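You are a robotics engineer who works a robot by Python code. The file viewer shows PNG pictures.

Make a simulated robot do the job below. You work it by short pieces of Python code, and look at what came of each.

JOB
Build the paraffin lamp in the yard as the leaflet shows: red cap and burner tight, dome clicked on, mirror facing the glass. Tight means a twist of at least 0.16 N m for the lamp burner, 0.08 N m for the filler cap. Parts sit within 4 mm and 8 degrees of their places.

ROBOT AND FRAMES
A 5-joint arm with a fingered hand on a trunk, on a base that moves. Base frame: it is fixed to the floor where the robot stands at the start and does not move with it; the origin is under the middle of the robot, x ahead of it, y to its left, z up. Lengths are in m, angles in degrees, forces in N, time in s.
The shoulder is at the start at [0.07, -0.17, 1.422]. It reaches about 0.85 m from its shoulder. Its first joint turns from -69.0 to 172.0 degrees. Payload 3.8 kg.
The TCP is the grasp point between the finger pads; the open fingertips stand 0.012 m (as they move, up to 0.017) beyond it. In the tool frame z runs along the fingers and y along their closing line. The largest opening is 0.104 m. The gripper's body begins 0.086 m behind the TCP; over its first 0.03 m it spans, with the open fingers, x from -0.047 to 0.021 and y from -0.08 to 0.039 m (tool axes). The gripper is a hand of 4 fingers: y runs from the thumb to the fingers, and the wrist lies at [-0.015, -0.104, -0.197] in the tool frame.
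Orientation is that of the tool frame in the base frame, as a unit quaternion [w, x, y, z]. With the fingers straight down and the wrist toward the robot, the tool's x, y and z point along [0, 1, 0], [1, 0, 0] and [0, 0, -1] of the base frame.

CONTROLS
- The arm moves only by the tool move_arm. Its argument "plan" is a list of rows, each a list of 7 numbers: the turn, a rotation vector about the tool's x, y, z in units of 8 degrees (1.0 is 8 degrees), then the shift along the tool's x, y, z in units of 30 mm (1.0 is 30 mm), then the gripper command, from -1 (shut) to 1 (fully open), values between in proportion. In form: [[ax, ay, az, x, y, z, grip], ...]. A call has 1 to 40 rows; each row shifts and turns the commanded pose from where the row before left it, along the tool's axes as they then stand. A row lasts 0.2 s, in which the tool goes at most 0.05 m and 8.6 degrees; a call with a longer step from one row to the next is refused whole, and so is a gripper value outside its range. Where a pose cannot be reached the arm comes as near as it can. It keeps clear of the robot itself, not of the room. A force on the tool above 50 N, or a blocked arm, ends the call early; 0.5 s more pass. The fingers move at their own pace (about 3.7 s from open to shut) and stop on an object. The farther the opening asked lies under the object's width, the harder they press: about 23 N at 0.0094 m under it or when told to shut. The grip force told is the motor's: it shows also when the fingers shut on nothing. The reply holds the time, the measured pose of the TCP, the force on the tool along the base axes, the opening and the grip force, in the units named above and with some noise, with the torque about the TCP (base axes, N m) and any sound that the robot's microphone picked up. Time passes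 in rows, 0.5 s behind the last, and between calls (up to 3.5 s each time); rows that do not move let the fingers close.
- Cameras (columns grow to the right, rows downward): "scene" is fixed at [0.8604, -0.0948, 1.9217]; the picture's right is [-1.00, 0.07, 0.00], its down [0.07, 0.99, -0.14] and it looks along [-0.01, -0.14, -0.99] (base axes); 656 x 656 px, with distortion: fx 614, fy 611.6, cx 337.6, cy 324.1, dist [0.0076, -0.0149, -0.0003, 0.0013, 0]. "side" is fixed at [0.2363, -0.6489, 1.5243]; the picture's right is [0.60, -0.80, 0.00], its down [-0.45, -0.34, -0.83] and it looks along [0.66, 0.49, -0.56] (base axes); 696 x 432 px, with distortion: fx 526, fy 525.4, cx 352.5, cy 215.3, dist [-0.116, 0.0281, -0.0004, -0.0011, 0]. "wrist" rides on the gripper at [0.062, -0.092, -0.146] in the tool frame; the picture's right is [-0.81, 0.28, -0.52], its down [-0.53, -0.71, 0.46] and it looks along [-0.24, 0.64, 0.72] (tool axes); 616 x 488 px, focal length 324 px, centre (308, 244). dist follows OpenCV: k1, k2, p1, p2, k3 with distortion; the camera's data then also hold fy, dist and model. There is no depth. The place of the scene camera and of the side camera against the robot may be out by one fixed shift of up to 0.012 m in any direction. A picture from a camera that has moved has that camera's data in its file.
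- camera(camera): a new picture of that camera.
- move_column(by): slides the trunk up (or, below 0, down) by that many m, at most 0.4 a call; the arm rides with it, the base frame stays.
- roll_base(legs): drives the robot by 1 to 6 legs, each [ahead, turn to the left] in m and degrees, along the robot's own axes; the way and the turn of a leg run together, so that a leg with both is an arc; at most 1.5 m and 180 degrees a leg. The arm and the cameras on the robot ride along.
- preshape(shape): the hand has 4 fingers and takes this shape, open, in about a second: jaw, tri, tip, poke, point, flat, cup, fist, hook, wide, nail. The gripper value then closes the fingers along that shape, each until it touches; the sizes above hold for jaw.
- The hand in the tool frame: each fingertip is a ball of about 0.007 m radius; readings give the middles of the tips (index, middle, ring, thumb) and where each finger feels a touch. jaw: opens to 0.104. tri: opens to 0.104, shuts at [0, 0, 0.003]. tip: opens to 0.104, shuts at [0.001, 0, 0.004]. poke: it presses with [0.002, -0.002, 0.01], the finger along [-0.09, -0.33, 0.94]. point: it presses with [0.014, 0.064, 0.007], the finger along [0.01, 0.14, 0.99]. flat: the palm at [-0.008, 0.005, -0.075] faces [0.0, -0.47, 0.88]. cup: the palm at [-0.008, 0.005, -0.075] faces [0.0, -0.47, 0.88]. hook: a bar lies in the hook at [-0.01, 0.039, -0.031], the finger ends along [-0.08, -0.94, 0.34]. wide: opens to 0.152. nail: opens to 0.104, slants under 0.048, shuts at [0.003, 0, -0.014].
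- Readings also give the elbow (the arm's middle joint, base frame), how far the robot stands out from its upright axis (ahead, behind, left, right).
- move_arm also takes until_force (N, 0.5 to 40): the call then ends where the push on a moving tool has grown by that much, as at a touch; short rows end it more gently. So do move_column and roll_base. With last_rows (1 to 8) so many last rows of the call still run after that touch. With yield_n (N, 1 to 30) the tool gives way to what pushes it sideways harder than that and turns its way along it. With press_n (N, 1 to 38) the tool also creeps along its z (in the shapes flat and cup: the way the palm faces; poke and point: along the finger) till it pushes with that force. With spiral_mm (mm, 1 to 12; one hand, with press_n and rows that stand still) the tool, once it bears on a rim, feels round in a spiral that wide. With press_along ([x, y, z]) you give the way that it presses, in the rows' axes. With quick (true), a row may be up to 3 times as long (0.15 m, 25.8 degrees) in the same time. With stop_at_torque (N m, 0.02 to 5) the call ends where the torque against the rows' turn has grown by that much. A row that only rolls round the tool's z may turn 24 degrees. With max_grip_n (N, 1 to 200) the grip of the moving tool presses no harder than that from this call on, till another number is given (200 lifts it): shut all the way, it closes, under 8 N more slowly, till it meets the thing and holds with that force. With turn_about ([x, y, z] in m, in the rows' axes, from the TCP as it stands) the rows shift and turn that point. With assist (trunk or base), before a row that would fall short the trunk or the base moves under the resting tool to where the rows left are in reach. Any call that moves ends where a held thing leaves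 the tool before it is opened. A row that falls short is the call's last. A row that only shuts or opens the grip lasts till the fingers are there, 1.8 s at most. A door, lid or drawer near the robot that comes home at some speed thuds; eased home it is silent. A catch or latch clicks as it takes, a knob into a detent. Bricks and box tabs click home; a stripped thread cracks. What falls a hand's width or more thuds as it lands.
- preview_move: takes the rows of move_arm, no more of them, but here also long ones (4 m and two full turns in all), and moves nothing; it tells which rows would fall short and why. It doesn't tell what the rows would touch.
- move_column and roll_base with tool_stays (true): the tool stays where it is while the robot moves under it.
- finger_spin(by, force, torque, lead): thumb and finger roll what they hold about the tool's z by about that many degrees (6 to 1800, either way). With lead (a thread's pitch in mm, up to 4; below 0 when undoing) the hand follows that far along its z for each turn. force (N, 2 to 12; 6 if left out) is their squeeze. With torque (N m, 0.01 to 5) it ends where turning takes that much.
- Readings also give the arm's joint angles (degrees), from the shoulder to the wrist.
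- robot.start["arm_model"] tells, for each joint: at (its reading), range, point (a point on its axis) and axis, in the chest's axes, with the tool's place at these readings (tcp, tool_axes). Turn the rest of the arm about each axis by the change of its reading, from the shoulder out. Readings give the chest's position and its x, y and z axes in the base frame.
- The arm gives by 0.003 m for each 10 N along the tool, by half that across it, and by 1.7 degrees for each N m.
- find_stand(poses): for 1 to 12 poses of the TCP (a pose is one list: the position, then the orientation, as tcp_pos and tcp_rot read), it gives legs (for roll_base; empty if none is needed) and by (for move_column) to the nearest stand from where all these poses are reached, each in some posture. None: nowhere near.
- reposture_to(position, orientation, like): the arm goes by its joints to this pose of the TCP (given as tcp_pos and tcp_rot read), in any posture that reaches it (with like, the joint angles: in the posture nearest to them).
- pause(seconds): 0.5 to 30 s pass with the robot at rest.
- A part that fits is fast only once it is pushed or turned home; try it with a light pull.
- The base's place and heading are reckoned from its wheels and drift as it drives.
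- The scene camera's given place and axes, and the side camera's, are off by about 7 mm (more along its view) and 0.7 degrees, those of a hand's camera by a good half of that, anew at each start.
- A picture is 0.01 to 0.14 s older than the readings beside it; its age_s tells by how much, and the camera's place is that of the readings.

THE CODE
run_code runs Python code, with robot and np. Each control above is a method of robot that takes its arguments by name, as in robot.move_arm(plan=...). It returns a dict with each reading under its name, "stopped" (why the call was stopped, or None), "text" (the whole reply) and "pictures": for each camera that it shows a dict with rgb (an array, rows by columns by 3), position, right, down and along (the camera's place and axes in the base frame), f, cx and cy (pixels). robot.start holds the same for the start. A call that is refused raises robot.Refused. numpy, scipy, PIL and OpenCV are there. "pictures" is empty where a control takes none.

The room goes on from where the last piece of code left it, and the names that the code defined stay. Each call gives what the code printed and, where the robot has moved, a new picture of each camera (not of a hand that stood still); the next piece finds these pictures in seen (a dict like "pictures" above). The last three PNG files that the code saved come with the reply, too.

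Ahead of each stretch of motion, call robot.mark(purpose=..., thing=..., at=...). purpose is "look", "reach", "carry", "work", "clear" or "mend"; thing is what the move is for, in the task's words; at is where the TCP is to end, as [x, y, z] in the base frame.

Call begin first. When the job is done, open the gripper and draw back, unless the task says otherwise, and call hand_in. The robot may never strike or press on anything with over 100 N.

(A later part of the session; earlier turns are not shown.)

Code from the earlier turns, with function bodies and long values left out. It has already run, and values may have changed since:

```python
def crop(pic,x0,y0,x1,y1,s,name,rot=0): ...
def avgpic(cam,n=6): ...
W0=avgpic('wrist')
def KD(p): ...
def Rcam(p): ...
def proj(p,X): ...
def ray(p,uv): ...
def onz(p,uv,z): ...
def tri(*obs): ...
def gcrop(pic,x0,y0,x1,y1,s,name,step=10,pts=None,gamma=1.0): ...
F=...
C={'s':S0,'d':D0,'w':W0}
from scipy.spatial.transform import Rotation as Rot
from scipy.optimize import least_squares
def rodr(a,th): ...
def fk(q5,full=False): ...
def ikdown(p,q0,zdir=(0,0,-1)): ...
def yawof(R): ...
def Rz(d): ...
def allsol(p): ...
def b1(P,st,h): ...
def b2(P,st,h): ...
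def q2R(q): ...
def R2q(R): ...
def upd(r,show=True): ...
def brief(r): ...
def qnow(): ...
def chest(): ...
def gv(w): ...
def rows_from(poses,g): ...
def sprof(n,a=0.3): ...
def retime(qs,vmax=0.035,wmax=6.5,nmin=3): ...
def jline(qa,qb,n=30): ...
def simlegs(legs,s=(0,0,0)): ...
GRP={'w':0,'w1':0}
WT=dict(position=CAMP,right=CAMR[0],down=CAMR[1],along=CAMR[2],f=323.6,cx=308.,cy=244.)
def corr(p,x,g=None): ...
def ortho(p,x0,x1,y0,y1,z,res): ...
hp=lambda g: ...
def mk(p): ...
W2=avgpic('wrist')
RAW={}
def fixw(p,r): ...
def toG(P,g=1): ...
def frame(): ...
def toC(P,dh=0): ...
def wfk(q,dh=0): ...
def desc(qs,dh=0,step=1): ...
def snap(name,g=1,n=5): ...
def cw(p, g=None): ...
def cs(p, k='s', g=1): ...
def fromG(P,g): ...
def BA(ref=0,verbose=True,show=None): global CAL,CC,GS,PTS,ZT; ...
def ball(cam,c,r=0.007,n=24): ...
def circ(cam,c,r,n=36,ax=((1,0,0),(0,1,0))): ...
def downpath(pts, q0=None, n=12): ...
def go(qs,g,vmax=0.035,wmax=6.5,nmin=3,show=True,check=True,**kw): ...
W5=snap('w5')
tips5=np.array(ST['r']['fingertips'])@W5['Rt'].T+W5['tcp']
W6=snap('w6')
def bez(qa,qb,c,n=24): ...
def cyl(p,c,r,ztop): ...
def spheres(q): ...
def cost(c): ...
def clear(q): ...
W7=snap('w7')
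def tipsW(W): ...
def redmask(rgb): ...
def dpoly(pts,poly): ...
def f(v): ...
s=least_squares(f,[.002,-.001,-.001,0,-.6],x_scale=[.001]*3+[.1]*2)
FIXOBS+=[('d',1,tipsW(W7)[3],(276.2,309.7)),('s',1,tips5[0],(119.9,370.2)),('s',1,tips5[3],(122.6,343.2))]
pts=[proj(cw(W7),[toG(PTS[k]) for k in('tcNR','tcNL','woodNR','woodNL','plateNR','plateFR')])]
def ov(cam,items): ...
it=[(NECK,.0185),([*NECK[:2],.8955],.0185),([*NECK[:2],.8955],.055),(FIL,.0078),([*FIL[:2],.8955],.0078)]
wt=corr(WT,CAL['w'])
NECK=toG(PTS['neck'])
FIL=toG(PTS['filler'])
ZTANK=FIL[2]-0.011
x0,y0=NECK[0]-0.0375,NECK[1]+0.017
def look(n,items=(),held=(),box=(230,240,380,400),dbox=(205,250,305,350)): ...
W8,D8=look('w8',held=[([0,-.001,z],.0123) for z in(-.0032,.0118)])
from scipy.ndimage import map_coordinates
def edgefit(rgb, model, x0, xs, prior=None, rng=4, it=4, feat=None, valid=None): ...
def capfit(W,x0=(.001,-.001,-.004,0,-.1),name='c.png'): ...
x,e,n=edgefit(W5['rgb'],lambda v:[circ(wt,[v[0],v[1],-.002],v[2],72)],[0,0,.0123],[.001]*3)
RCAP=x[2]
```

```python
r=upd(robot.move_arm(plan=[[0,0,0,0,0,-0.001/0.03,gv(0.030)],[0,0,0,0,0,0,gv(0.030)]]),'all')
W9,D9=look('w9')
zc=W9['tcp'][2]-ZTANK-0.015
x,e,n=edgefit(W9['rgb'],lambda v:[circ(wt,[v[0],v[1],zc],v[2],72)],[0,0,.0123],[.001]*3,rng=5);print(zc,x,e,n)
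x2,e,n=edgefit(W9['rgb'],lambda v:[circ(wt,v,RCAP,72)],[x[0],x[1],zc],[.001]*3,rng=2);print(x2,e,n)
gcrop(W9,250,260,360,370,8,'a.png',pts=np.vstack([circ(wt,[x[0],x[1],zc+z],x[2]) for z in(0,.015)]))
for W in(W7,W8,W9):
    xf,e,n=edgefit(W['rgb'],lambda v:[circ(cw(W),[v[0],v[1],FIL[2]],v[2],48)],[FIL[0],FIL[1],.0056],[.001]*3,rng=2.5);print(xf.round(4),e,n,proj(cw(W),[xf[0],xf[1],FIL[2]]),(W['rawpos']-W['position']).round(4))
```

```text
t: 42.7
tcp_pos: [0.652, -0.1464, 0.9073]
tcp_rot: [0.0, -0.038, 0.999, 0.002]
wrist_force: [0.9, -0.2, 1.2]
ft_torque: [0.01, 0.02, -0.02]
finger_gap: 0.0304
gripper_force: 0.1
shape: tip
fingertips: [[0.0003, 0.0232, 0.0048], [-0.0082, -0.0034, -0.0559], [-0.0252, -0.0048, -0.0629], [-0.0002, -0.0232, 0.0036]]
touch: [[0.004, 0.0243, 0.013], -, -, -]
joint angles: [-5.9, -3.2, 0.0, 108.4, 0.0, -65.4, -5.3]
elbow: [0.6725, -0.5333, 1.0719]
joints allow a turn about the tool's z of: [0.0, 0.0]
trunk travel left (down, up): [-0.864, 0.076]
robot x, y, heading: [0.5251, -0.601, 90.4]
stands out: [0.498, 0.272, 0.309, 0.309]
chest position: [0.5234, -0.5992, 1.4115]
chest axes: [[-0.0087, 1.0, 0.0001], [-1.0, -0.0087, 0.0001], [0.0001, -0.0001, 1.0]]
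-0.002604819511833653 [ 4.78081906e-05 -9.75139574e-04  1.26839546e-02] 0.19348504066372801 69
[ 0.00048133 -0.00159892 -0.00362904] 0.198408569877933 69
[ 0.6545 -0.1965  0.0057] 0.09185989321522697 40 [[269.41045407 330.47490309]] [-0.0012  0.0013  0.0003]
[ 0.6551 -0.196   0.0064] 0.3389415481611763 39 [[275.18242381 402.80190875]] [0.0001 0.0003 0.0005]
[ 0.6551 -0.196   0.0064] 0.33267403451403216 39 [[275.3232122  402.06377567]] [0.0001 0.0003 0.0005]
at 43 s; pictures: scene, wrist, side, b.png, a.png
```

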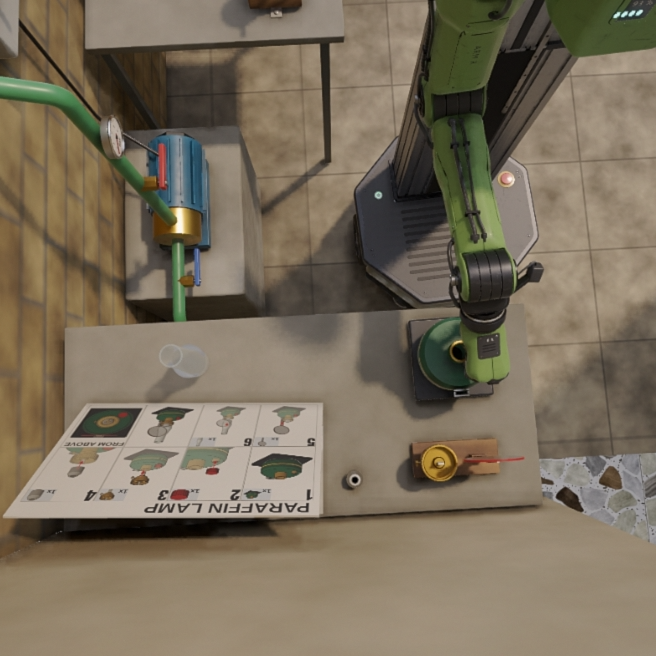

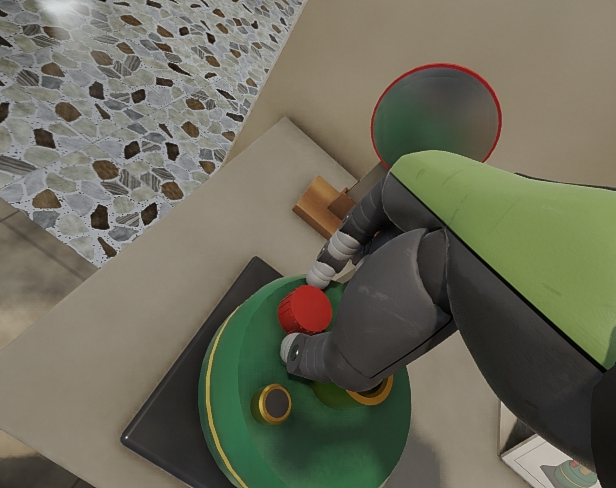

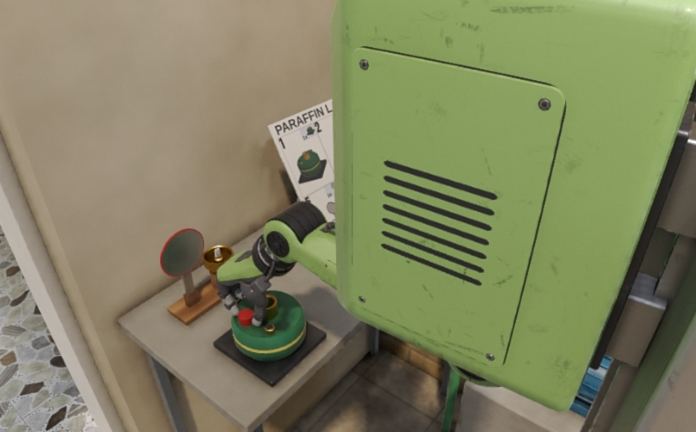

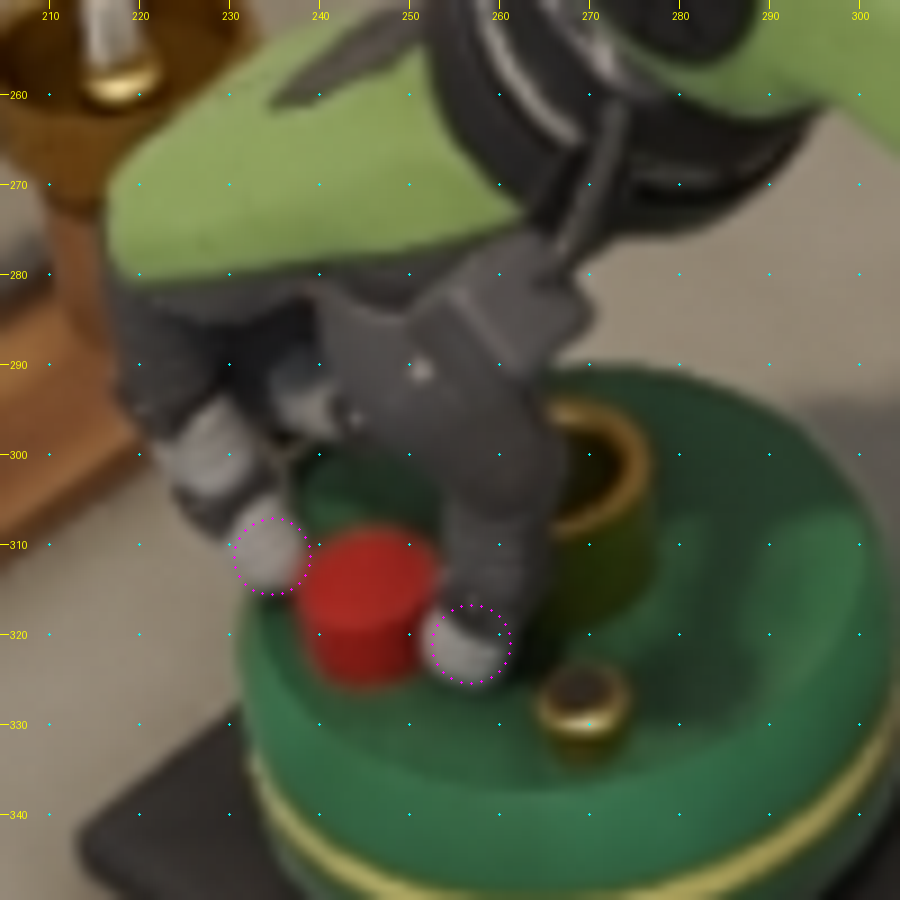

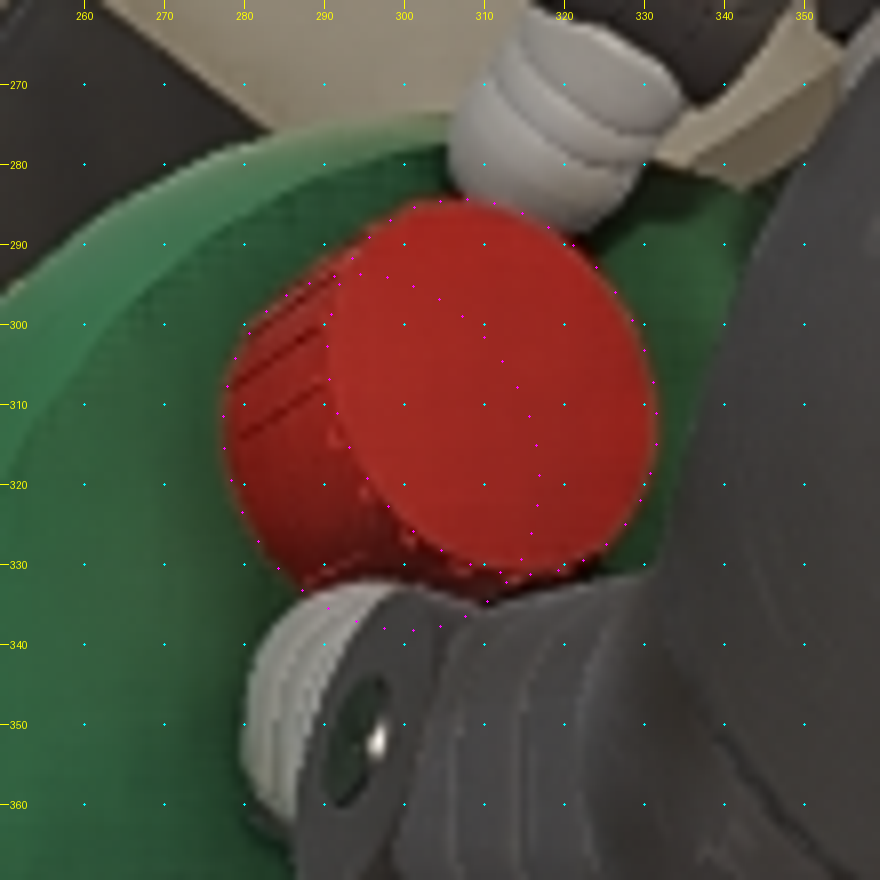

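```python
r=upd(robot.move_arm(plan=[[0,0,0,0,0,-0.0015/0.03,gv(0.030)],[0,0,0,0,0,0,-1]],max_grip_n=3))
Wa=snap('wa');capfit(Wa,(0,-.001,-.002,0,0),'b.png')
assert r['gripper_force']>2 and r['finger_gap']>0.018
robot.mark(purpose="carry",thing="red filler cap",at=[FIL[0],FIL[1]+.001,FIL[2]+0.008])
p=np.array(r['tcp_pos'])
r=go(downpath([[p[0],p[1]-.002,0.923],[p[0],p[1]-.012,0.930],[FIL[0],FIL[1]+.008,0.929],[FIL[0],FIL[1]+.001,FIL[2]+0.0135+0.004]],n=5),-1,vmax=0.014)
W10,D10=look('w10',items=[(FIL,.0075)]);xc=capfit(W10,(0,-.001,-.002,0,0))
```

```text
t: 44.0 | tcp_pos: [0.6512, -0.1453, 0.9088] | tcp_rot: [0.0, -0.038, 0.999, 0.003] | wrist_force: [0.7, -0.2, 0.0] | ft_torque: [-0.02, 0.02, 0.0] | finger_gap: 0.022 | gripper_force: 2.9 | touch: [[-0.0003, 0.0117, 0.0029], -, -, [0.001, -0.0123, 0.0028]] | joint angles: [-5.8, -3.2, 0.0, 108.7, 0.0, -65.7, -5.3] | joints allow a turn about the tool's z of: [0.0, 0.0] | robot x, y, heading: [0.5251, -0.601, 90.4] | chest position: [0.5233, -0.5991, 1.4115]
cap top [ 0.002  -0.0021 -0.0048] tilt [ 1.7 -1.2] bottom [ 0.0017 -0.0025  0.0102] 0.20075121526618886 53
t: 45.9 | tcp_pos: [0.6542, -0.195, 0.9241] | tcp_rot: [-0.001, -0.033, 0.999, -0.001] | wrist_force: [0.5, -0.4, 0.4] | ft_torque: [0.01, -0.05, -0.01] | finger_gap: 0.0221 | gripper_force: 2.9 | touch: [[-0.0001, 0.0119, 0.0024], -, -, [0.0004, -0.012, 0.0022]] | joint angles: [-13.8, -3.3, 0.0, 119.0, 0.0, -68.5, -5.2] | joints allow a turn about the tool's z of: [0.0, 0.0] | robot x, y, heading: [0.5251, -0.601, 90.4] | chest position: [0.5233, -0.5991, 1.4115]
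cap top [ 0.0019 -0.0014 -0.0043] tilt [ 1.8 -1.7] bottom [ 0.0015 -0.0019  0.0107] 0.1665172935370909 55
at 46 s; pictures: scene, wrist, side, a.png, b.png, c.png
```

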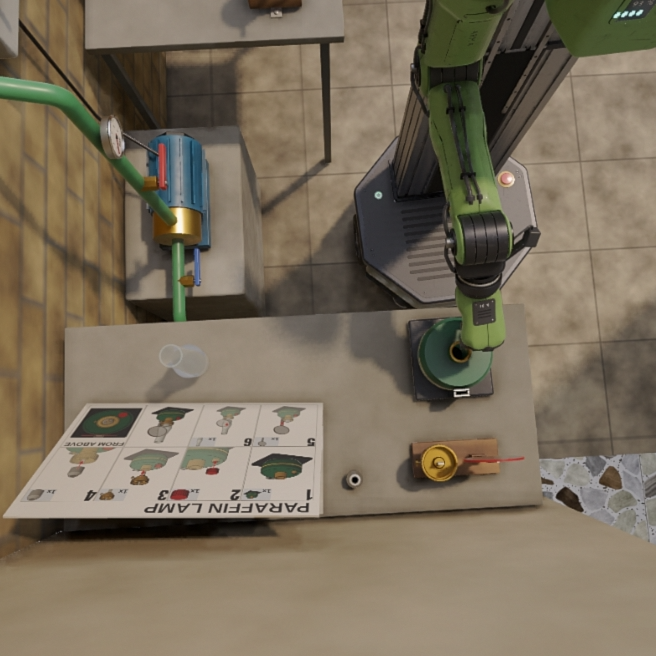

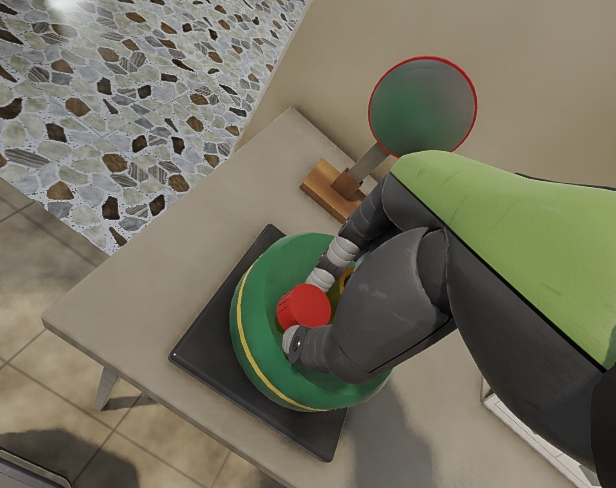

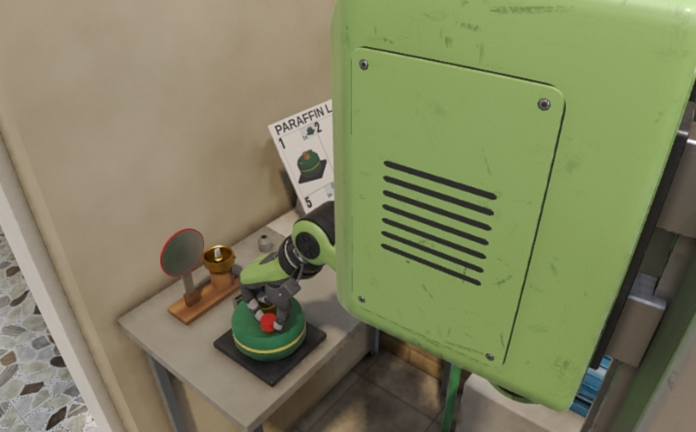

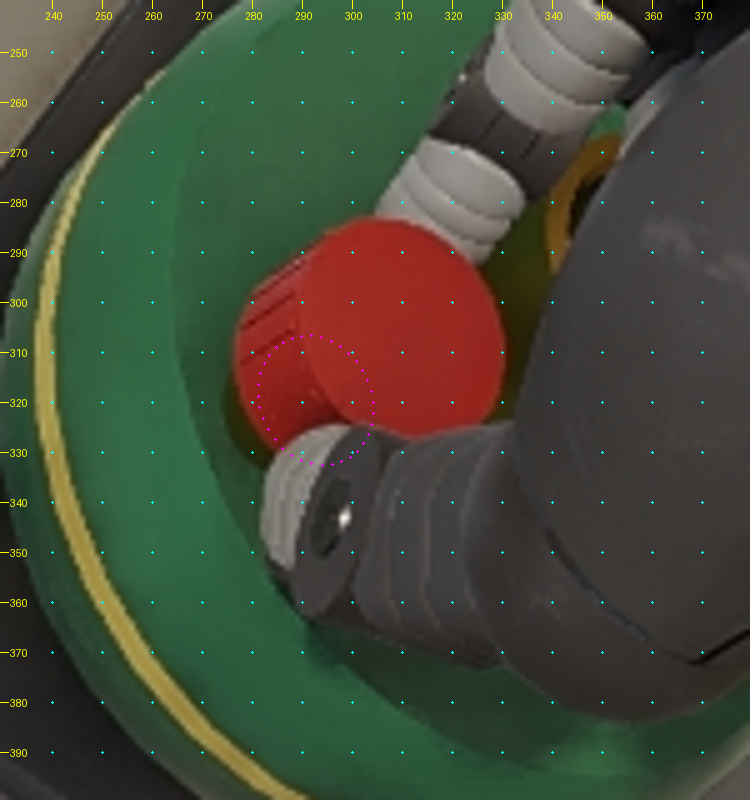

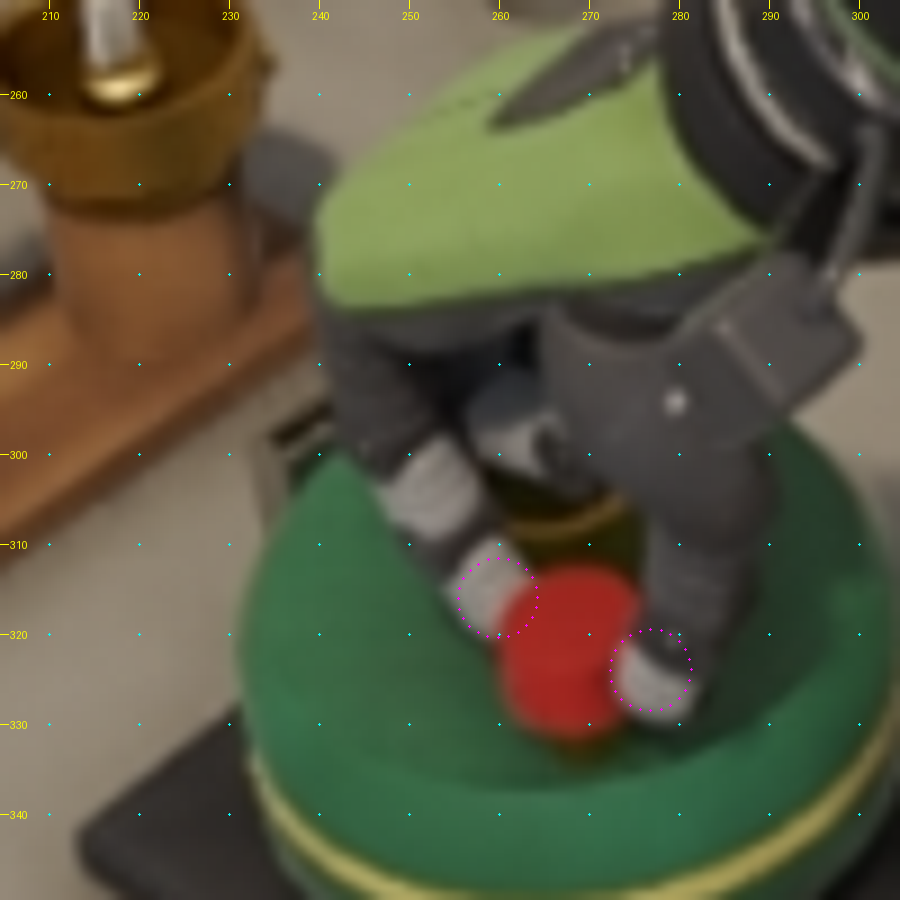

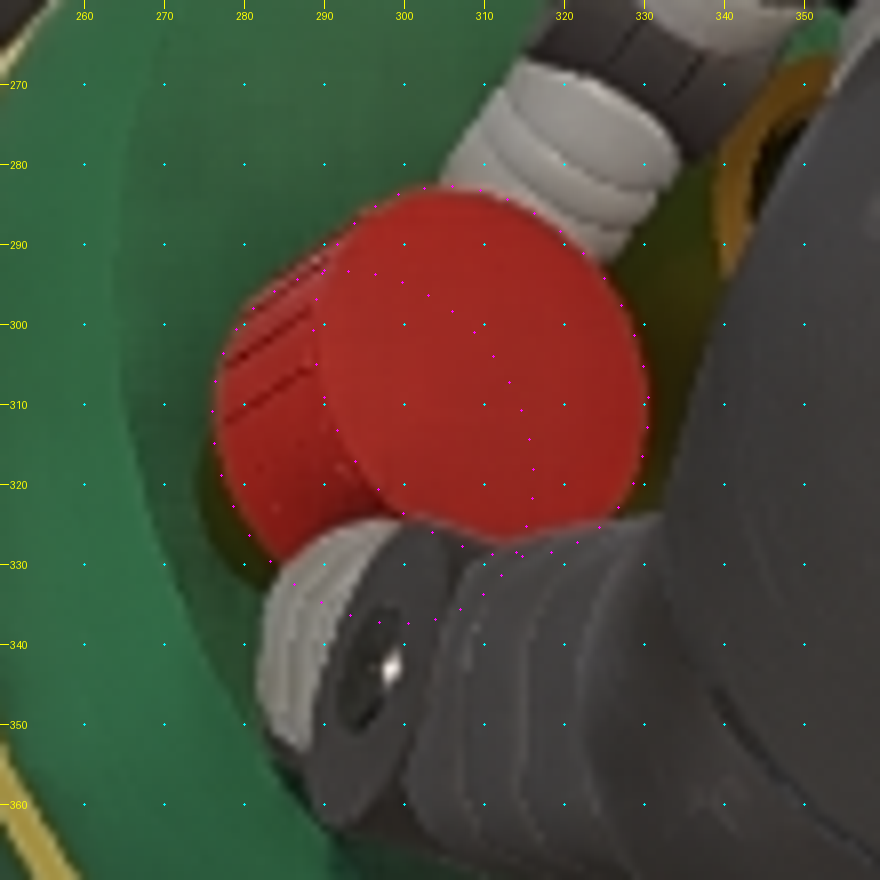

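```python
xr,e,n=edgefit(W10['rgb'],lambda v:[circ(wt,[v[0],v[1],-0.0015],v[2],72)],[0.001,0,.0126],[.001]*3,rng=2,valid=lambda c:c[:,1]<323.5);print('cap in tool',xr,e,n)
off=W10['Rt']@[xr[0],xr[1],0]
tg=np.array([FIL[0]+.0002,FIL[1]+.0002,0])-off;print(tg)
r=go(downpath([[tg[0],tg[1],0.921],[tg[0],tg[1],0.9095]],n=5),-1,vmax=0.0025,until_force=2,show='all')
W11,D11=look('w11',items=[(FIL,.0075),([FIL[0],FIL[1],ZTANK],.0075),([NECK[0],NECK[1],ZTANK],.055)]);xc=capfit(W11,(0,-.001,-.002,0,0))
```

```text
cap in tool [0.00055746 0.00020467 0.01282266] 0.20164368395899662 53
[ 6.55272936e-01 -1.96568106e-01  1.05928954e-06]
t: 47.9
tcp_pos: [0.6545, -0.1964, 0.9166]
tcp_rot: [0.0, -0.033, 0.999, -0.001]
wrist_force: [-0.9, 1.1, -0.2]
ft_torque: [0.01, 0.01, 0.01]
finger_gap: 0.0224
gripper_force: 2.4
shape: tip
fingertips: [[0.0001, 0.0181, 0.0039], [-0.0089, -0.0027, -0.0529], [-0.0252, -0.0059, -0.0617], [-0.0002, -0.0179, 0.0028]]
touch: [[0.0, 0.0127, 0.0036], -, -, [0.0008, -0.011, 0.0024]]
joint angles: [-14.2, -3.2, 0.0, 117.8, 0.0, -66.9, -5.2]
elbow: [0.6707, -0.5821, 1.0757]
joints allow a turn about the tool's z of: [0.0, 0.0]
trunk travel left (down, up): [-0.865, 0.075]
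robot x, y, heading: [0.5251, -0.601, 90.4]
stands out: [0.445, 0.272, 0.309, 0.309]
chest position: [0.5225, -0.5991, 1.4125]
chest axes: [[-0.0087, 1.0, 0.0], [-1.0, -0.0087, 0.0], [0.0, 0.0, 1.0]]
stopped in row 7: the force on the tool changed by as much as was asked; the commanded pose now lies on the row's line, as far along as the tool got
cap top [ 0.0026 -0.0016 -0.0053] tilt [ 1.  -5.7] bottom [ 0.0011 -0.0019  0.0096] 0.1332740419626567 57
at 48 s; pictures: scene, wrist, side, a.png, b.png, c.png
```

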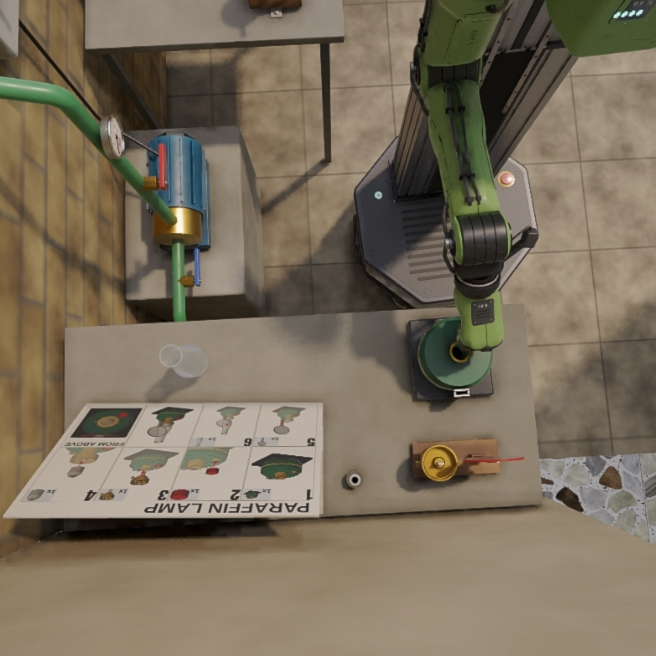

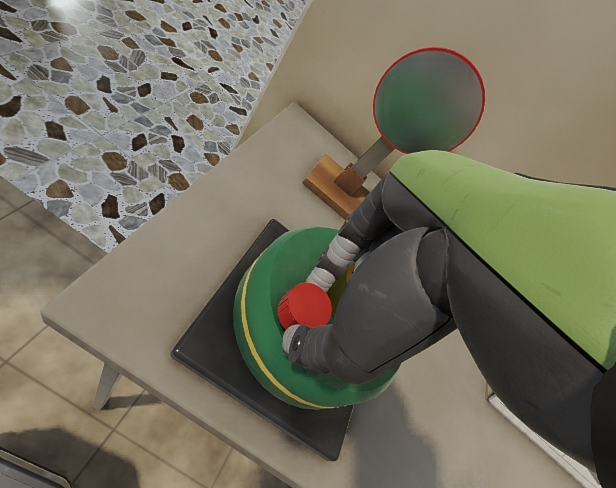

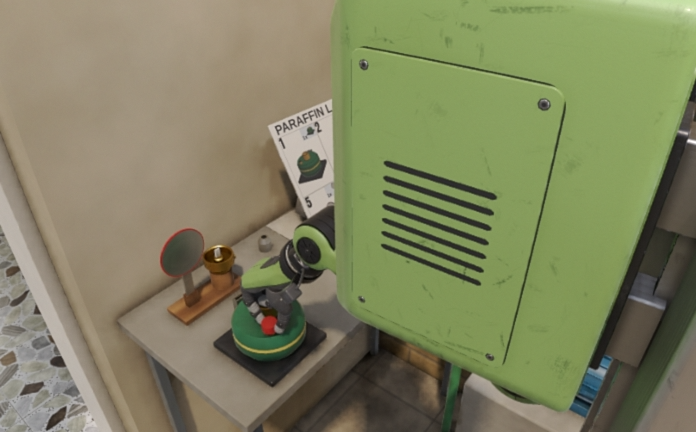

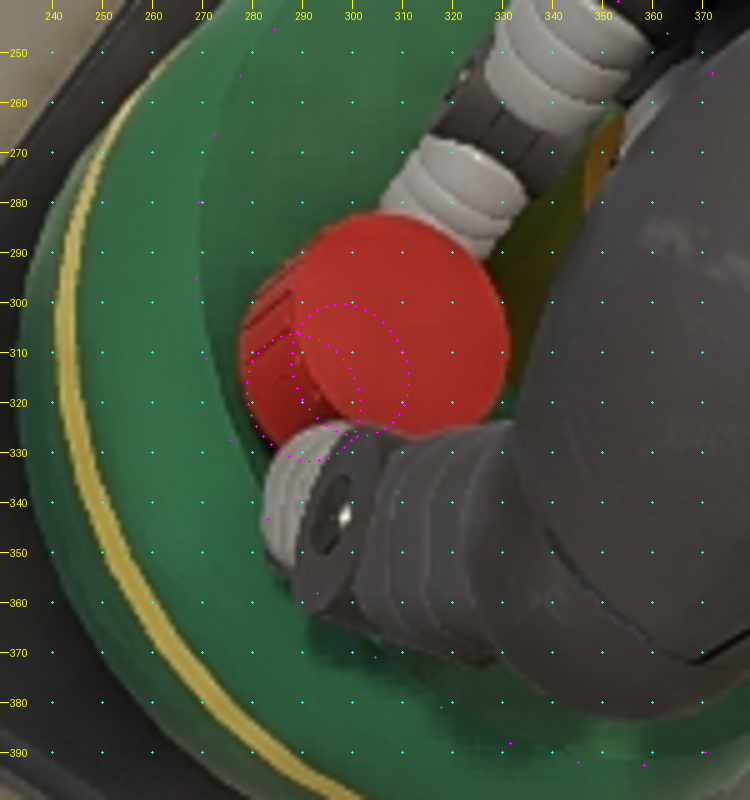

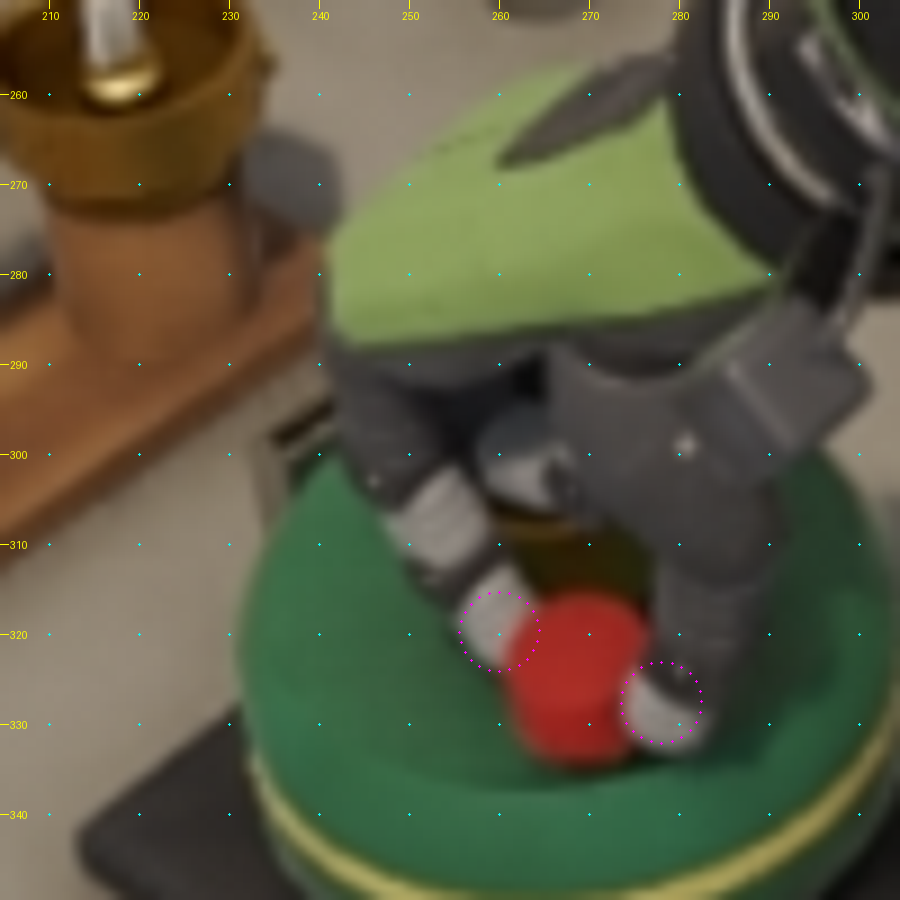

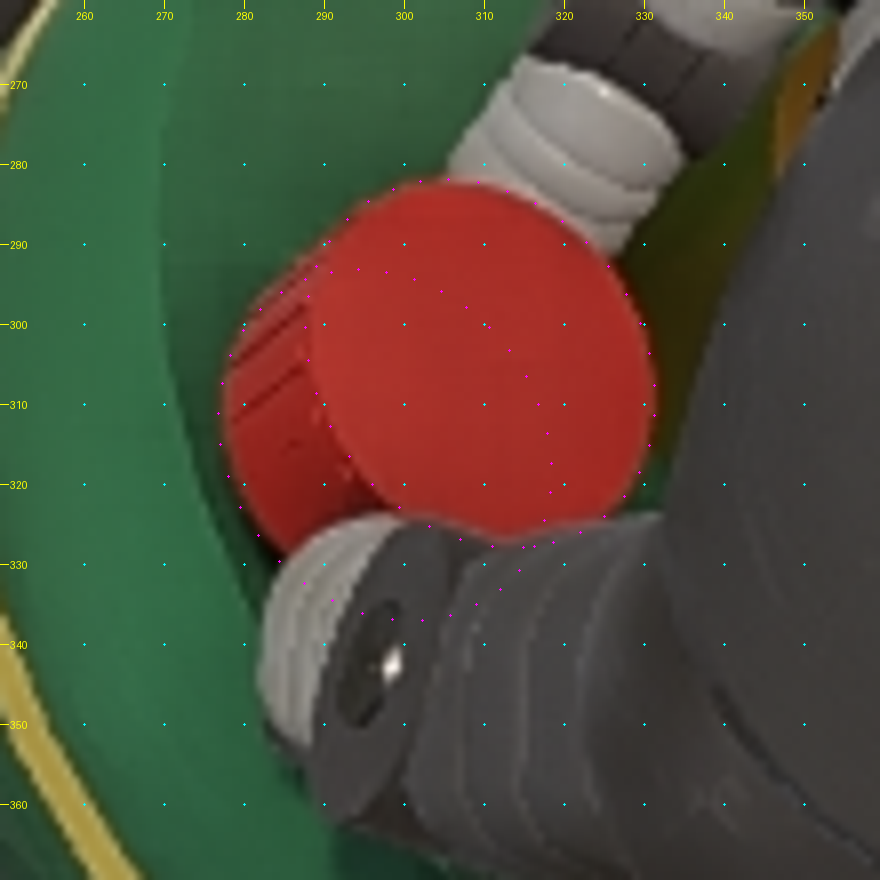

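```python
robot.mark(purpose="work",thing="red filler cap",at=[FIL[0],FIL[1],0.911])
r=upd(robot.move_arm(plan=[[0,0,0,-0.0005/0.03,0,0,-1]]+[[0,0,0,0,0,0,-1]]*4,press_n=2.5,max_grip_n=4),'all')
W12,D12=look('w12',items=[(FIL,.0075),([FIL[0],FIL[1],ZTANK],.0075),([NECK[0],NECK[1],ZTANK],.055)]);xc=capfit(W12,(0,-.001,-.002,0,0))
```

```text
t: 49.0
tcp_pos: [0.6548, -0.1971, 0.9156]
tcp_rot: [0.0, -0.033, 0.999, -0.002]
wrist_force: [-1.1, 0.8, 2.2]
mean force: [-0.42, 0.77, 1.91]
ft_torque: [0.0, -0.01, -0.02]
finger_gap: 0.0228
gripper_force: 3.8
shape: tip
fingertips: [[0.0001, 0.0181, 0.0039], [-0.0089, -0.0028, -0.0549], [-0.0245, -0.0046, -0.0617], [-0.0001, -0.0171, 0.0017]]
touch: [[0.0001, 0.0131, 0.0035], -, -, [0.0019, -0.0114, 0.0014]]
joint angles: [-14.2, -3.1, 0.0, 117.7, 0.0, -66.8, -5.1]
elbow: [0.6755, -0.5779, 1.0754]
joints allow a turn about the tool's z of: [0.0, 0.0]
trunk travel left (down, up): [-0.865, 0.075]
robot x, y, heading: [0.5251, -0.601, 90.4]
stands out: [0.445, 0.272, 0.309, 0.309]
chest position: [0.5224, -0.5991, 1.4125]
chest axes: [[-0.0087, 1.0, 0.0001], [-1.0, -0.0087, 0.0], [0.0, -0.0001, 1.0]]
cap top [ 0.0029 -0.0014 -0.0069] tilt [ 2.9 -1.5] bottom [ 0.0025 -0.0022  0.0081] 0.2075549352706607 59
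at 49 s; pictures: scene, wrist, side, a.png, b.png, c.png
```

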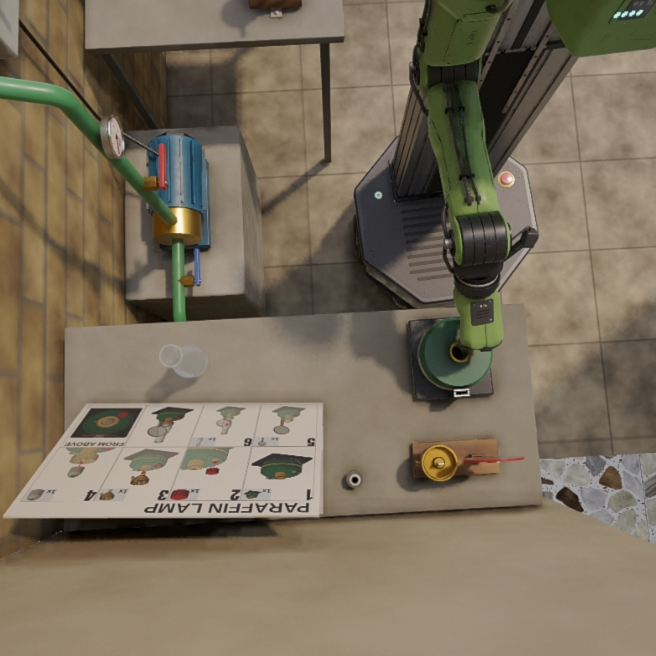

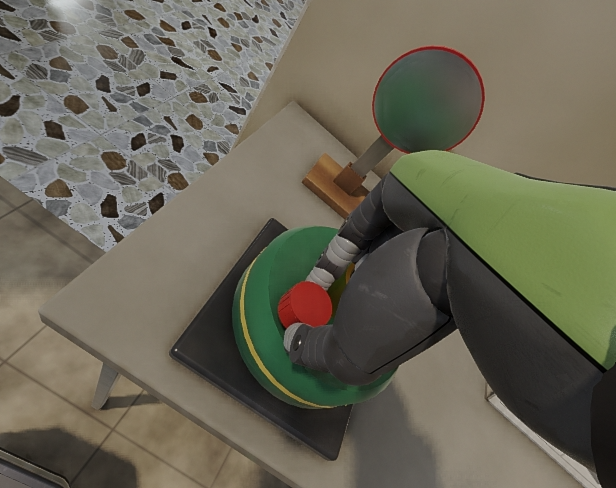

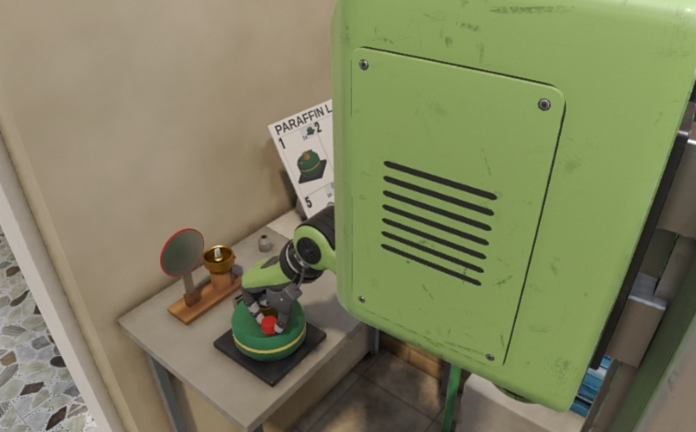

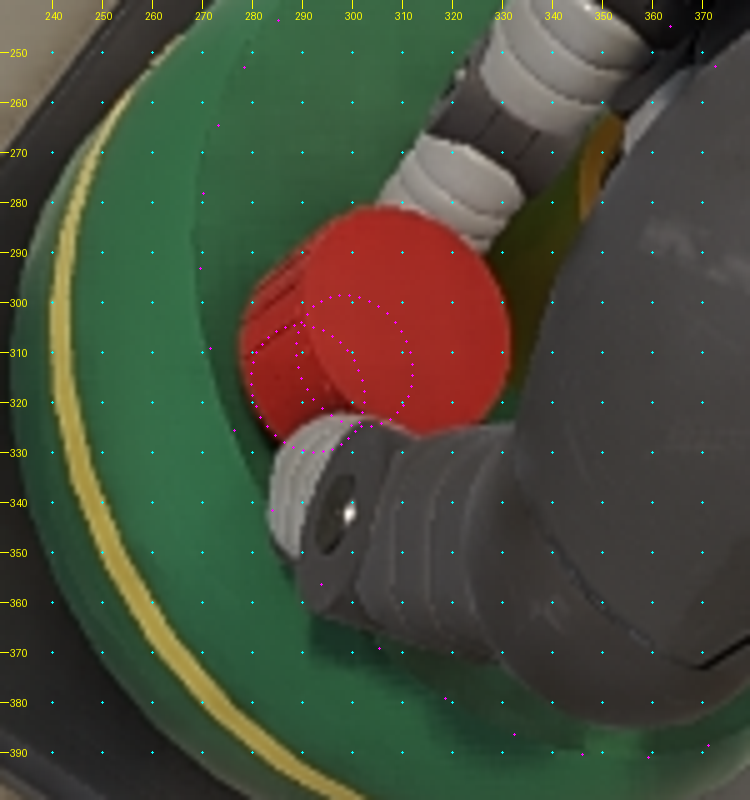

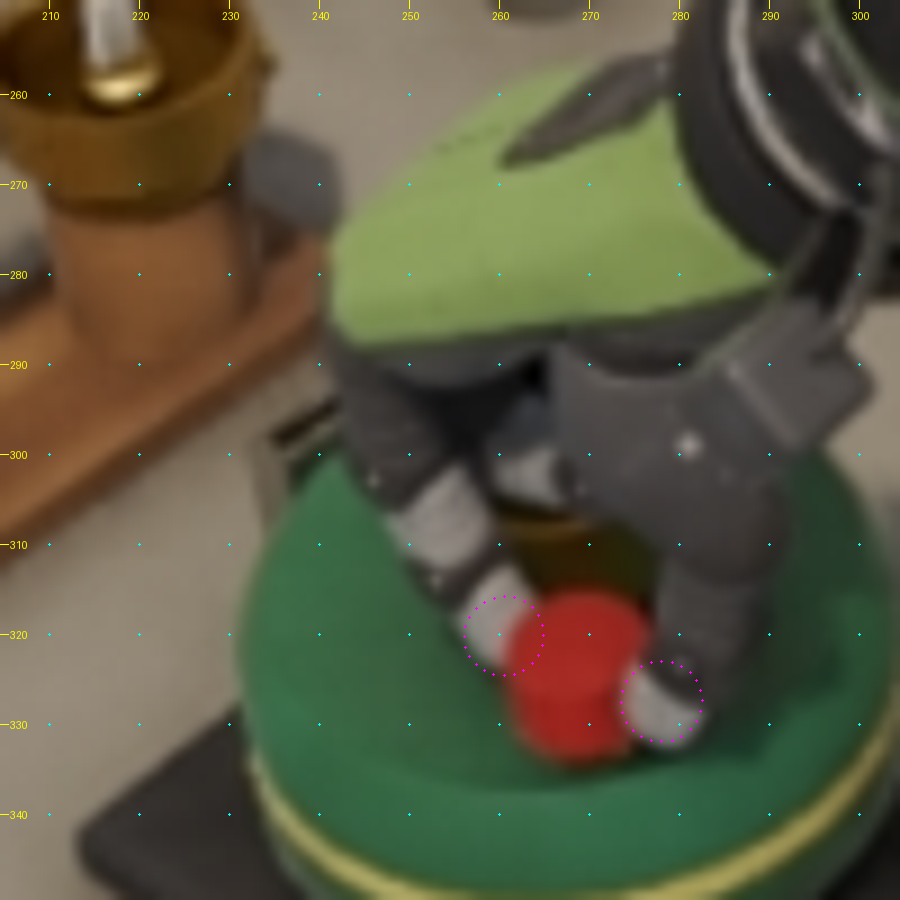

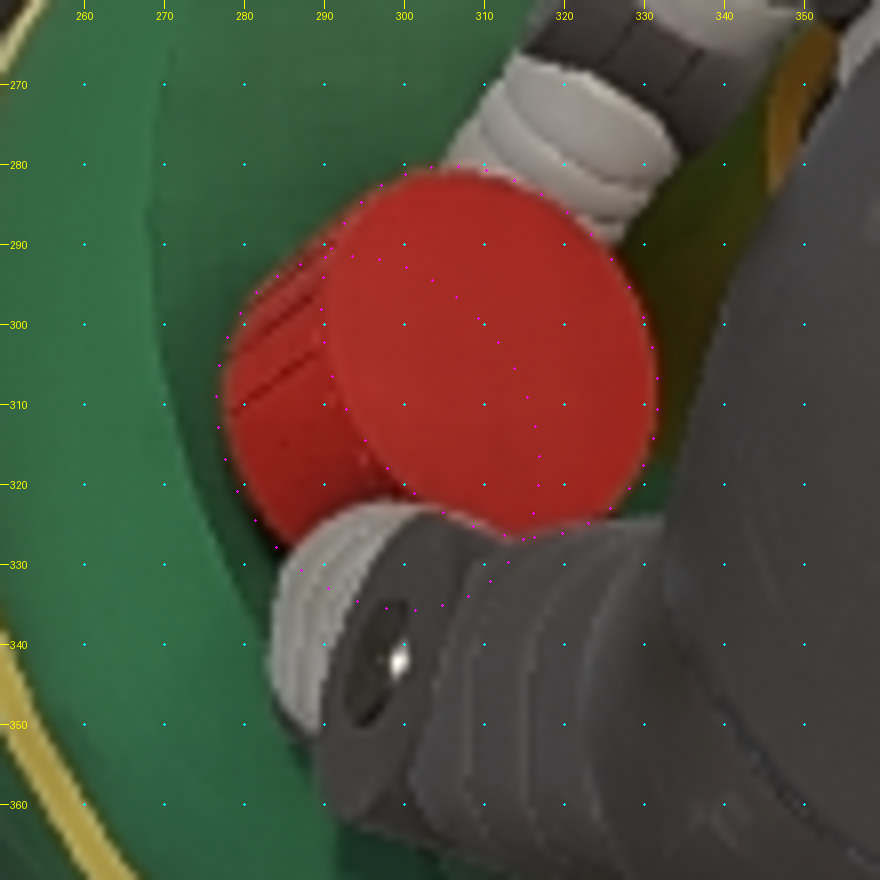

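```python
r=upd(robot.finger_spin(by=240,force=6,torque=0.11,lead=2),'all')
W13,D13=look('w13',items=[(FIL,.0075),([FIL[0],FIL[1],ZTANK],.0075),([NECK[0],NECK[1],ZTANK],.055)]);xc=capfit(W13,(0,-.001,-.002,0,0))
def capz(W,z0=0.918):
    x,e,n=edgefit(W['rgb'],lambda v:[circ(cw(W),[FIL[0]+v[1],FIL[1]-v[1]*.6,v[0]],.0127,72)],[z0,0],[.001]*2,rng=4,valid=lambda c:c[:,1]<322);return x.round(4),round(e,2),n
print(capz(W12),capz(W13))
```

```text
t: 63.7
tcp_pos: [0.6559, -0.1971, 0.9122]
tcp_rot: [0.0, -0.033, 0.999, -0.003]
wrist_force: [0.5, -0.3, -1.1]
ft_torque: [0.0, 0.02, -0.02]
finger_gap: 0.0278
gripper_force: 0.1
shape: tip
fingertips: [[0.0068, 0.0207, 0.0038], [-0.0089, -0.0028, -0.0464], [-0.0247, -0.0065, -0.0552], [-0.0075, -0.0193, 0.0027]]
joint angles: [-14.3, -3.1, 0.0, 117.4, 0.0, -66.5, -5.1]
elbow: [0.6755, -0.5779, 1.0754]
trunk travel left (down, up): [-0.865, 0.075]
robot x, y, heading: [0.5251, -0.6011, 90.4]
stands out: [0.447, 0.272, 0.309, 0.309]
chest position: [0.5226, -0.599, 1.4125]
chest axes: [[-0.0086, 1.0, 0.0], [-1.0, -0.0086, 0.0001], [0.0001, 0.0, 1.0]]
fingers rolled: 241.0
strokes: 7
cap top [ 0.0016  0.0006 -0.0009] tilt [ 1.7 -0.8] bottom [0.0014 0.0002 0.0141] 0.18984227621218713 55
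(array([ 9.184e-01, -7.000e-04]), 0.21, 53) (array([ 9.126e-01, -1.000e-04]), 0.21, 53)
at 64 s; pictures: scene, wrist, side, a.png, b.png, c.png
```

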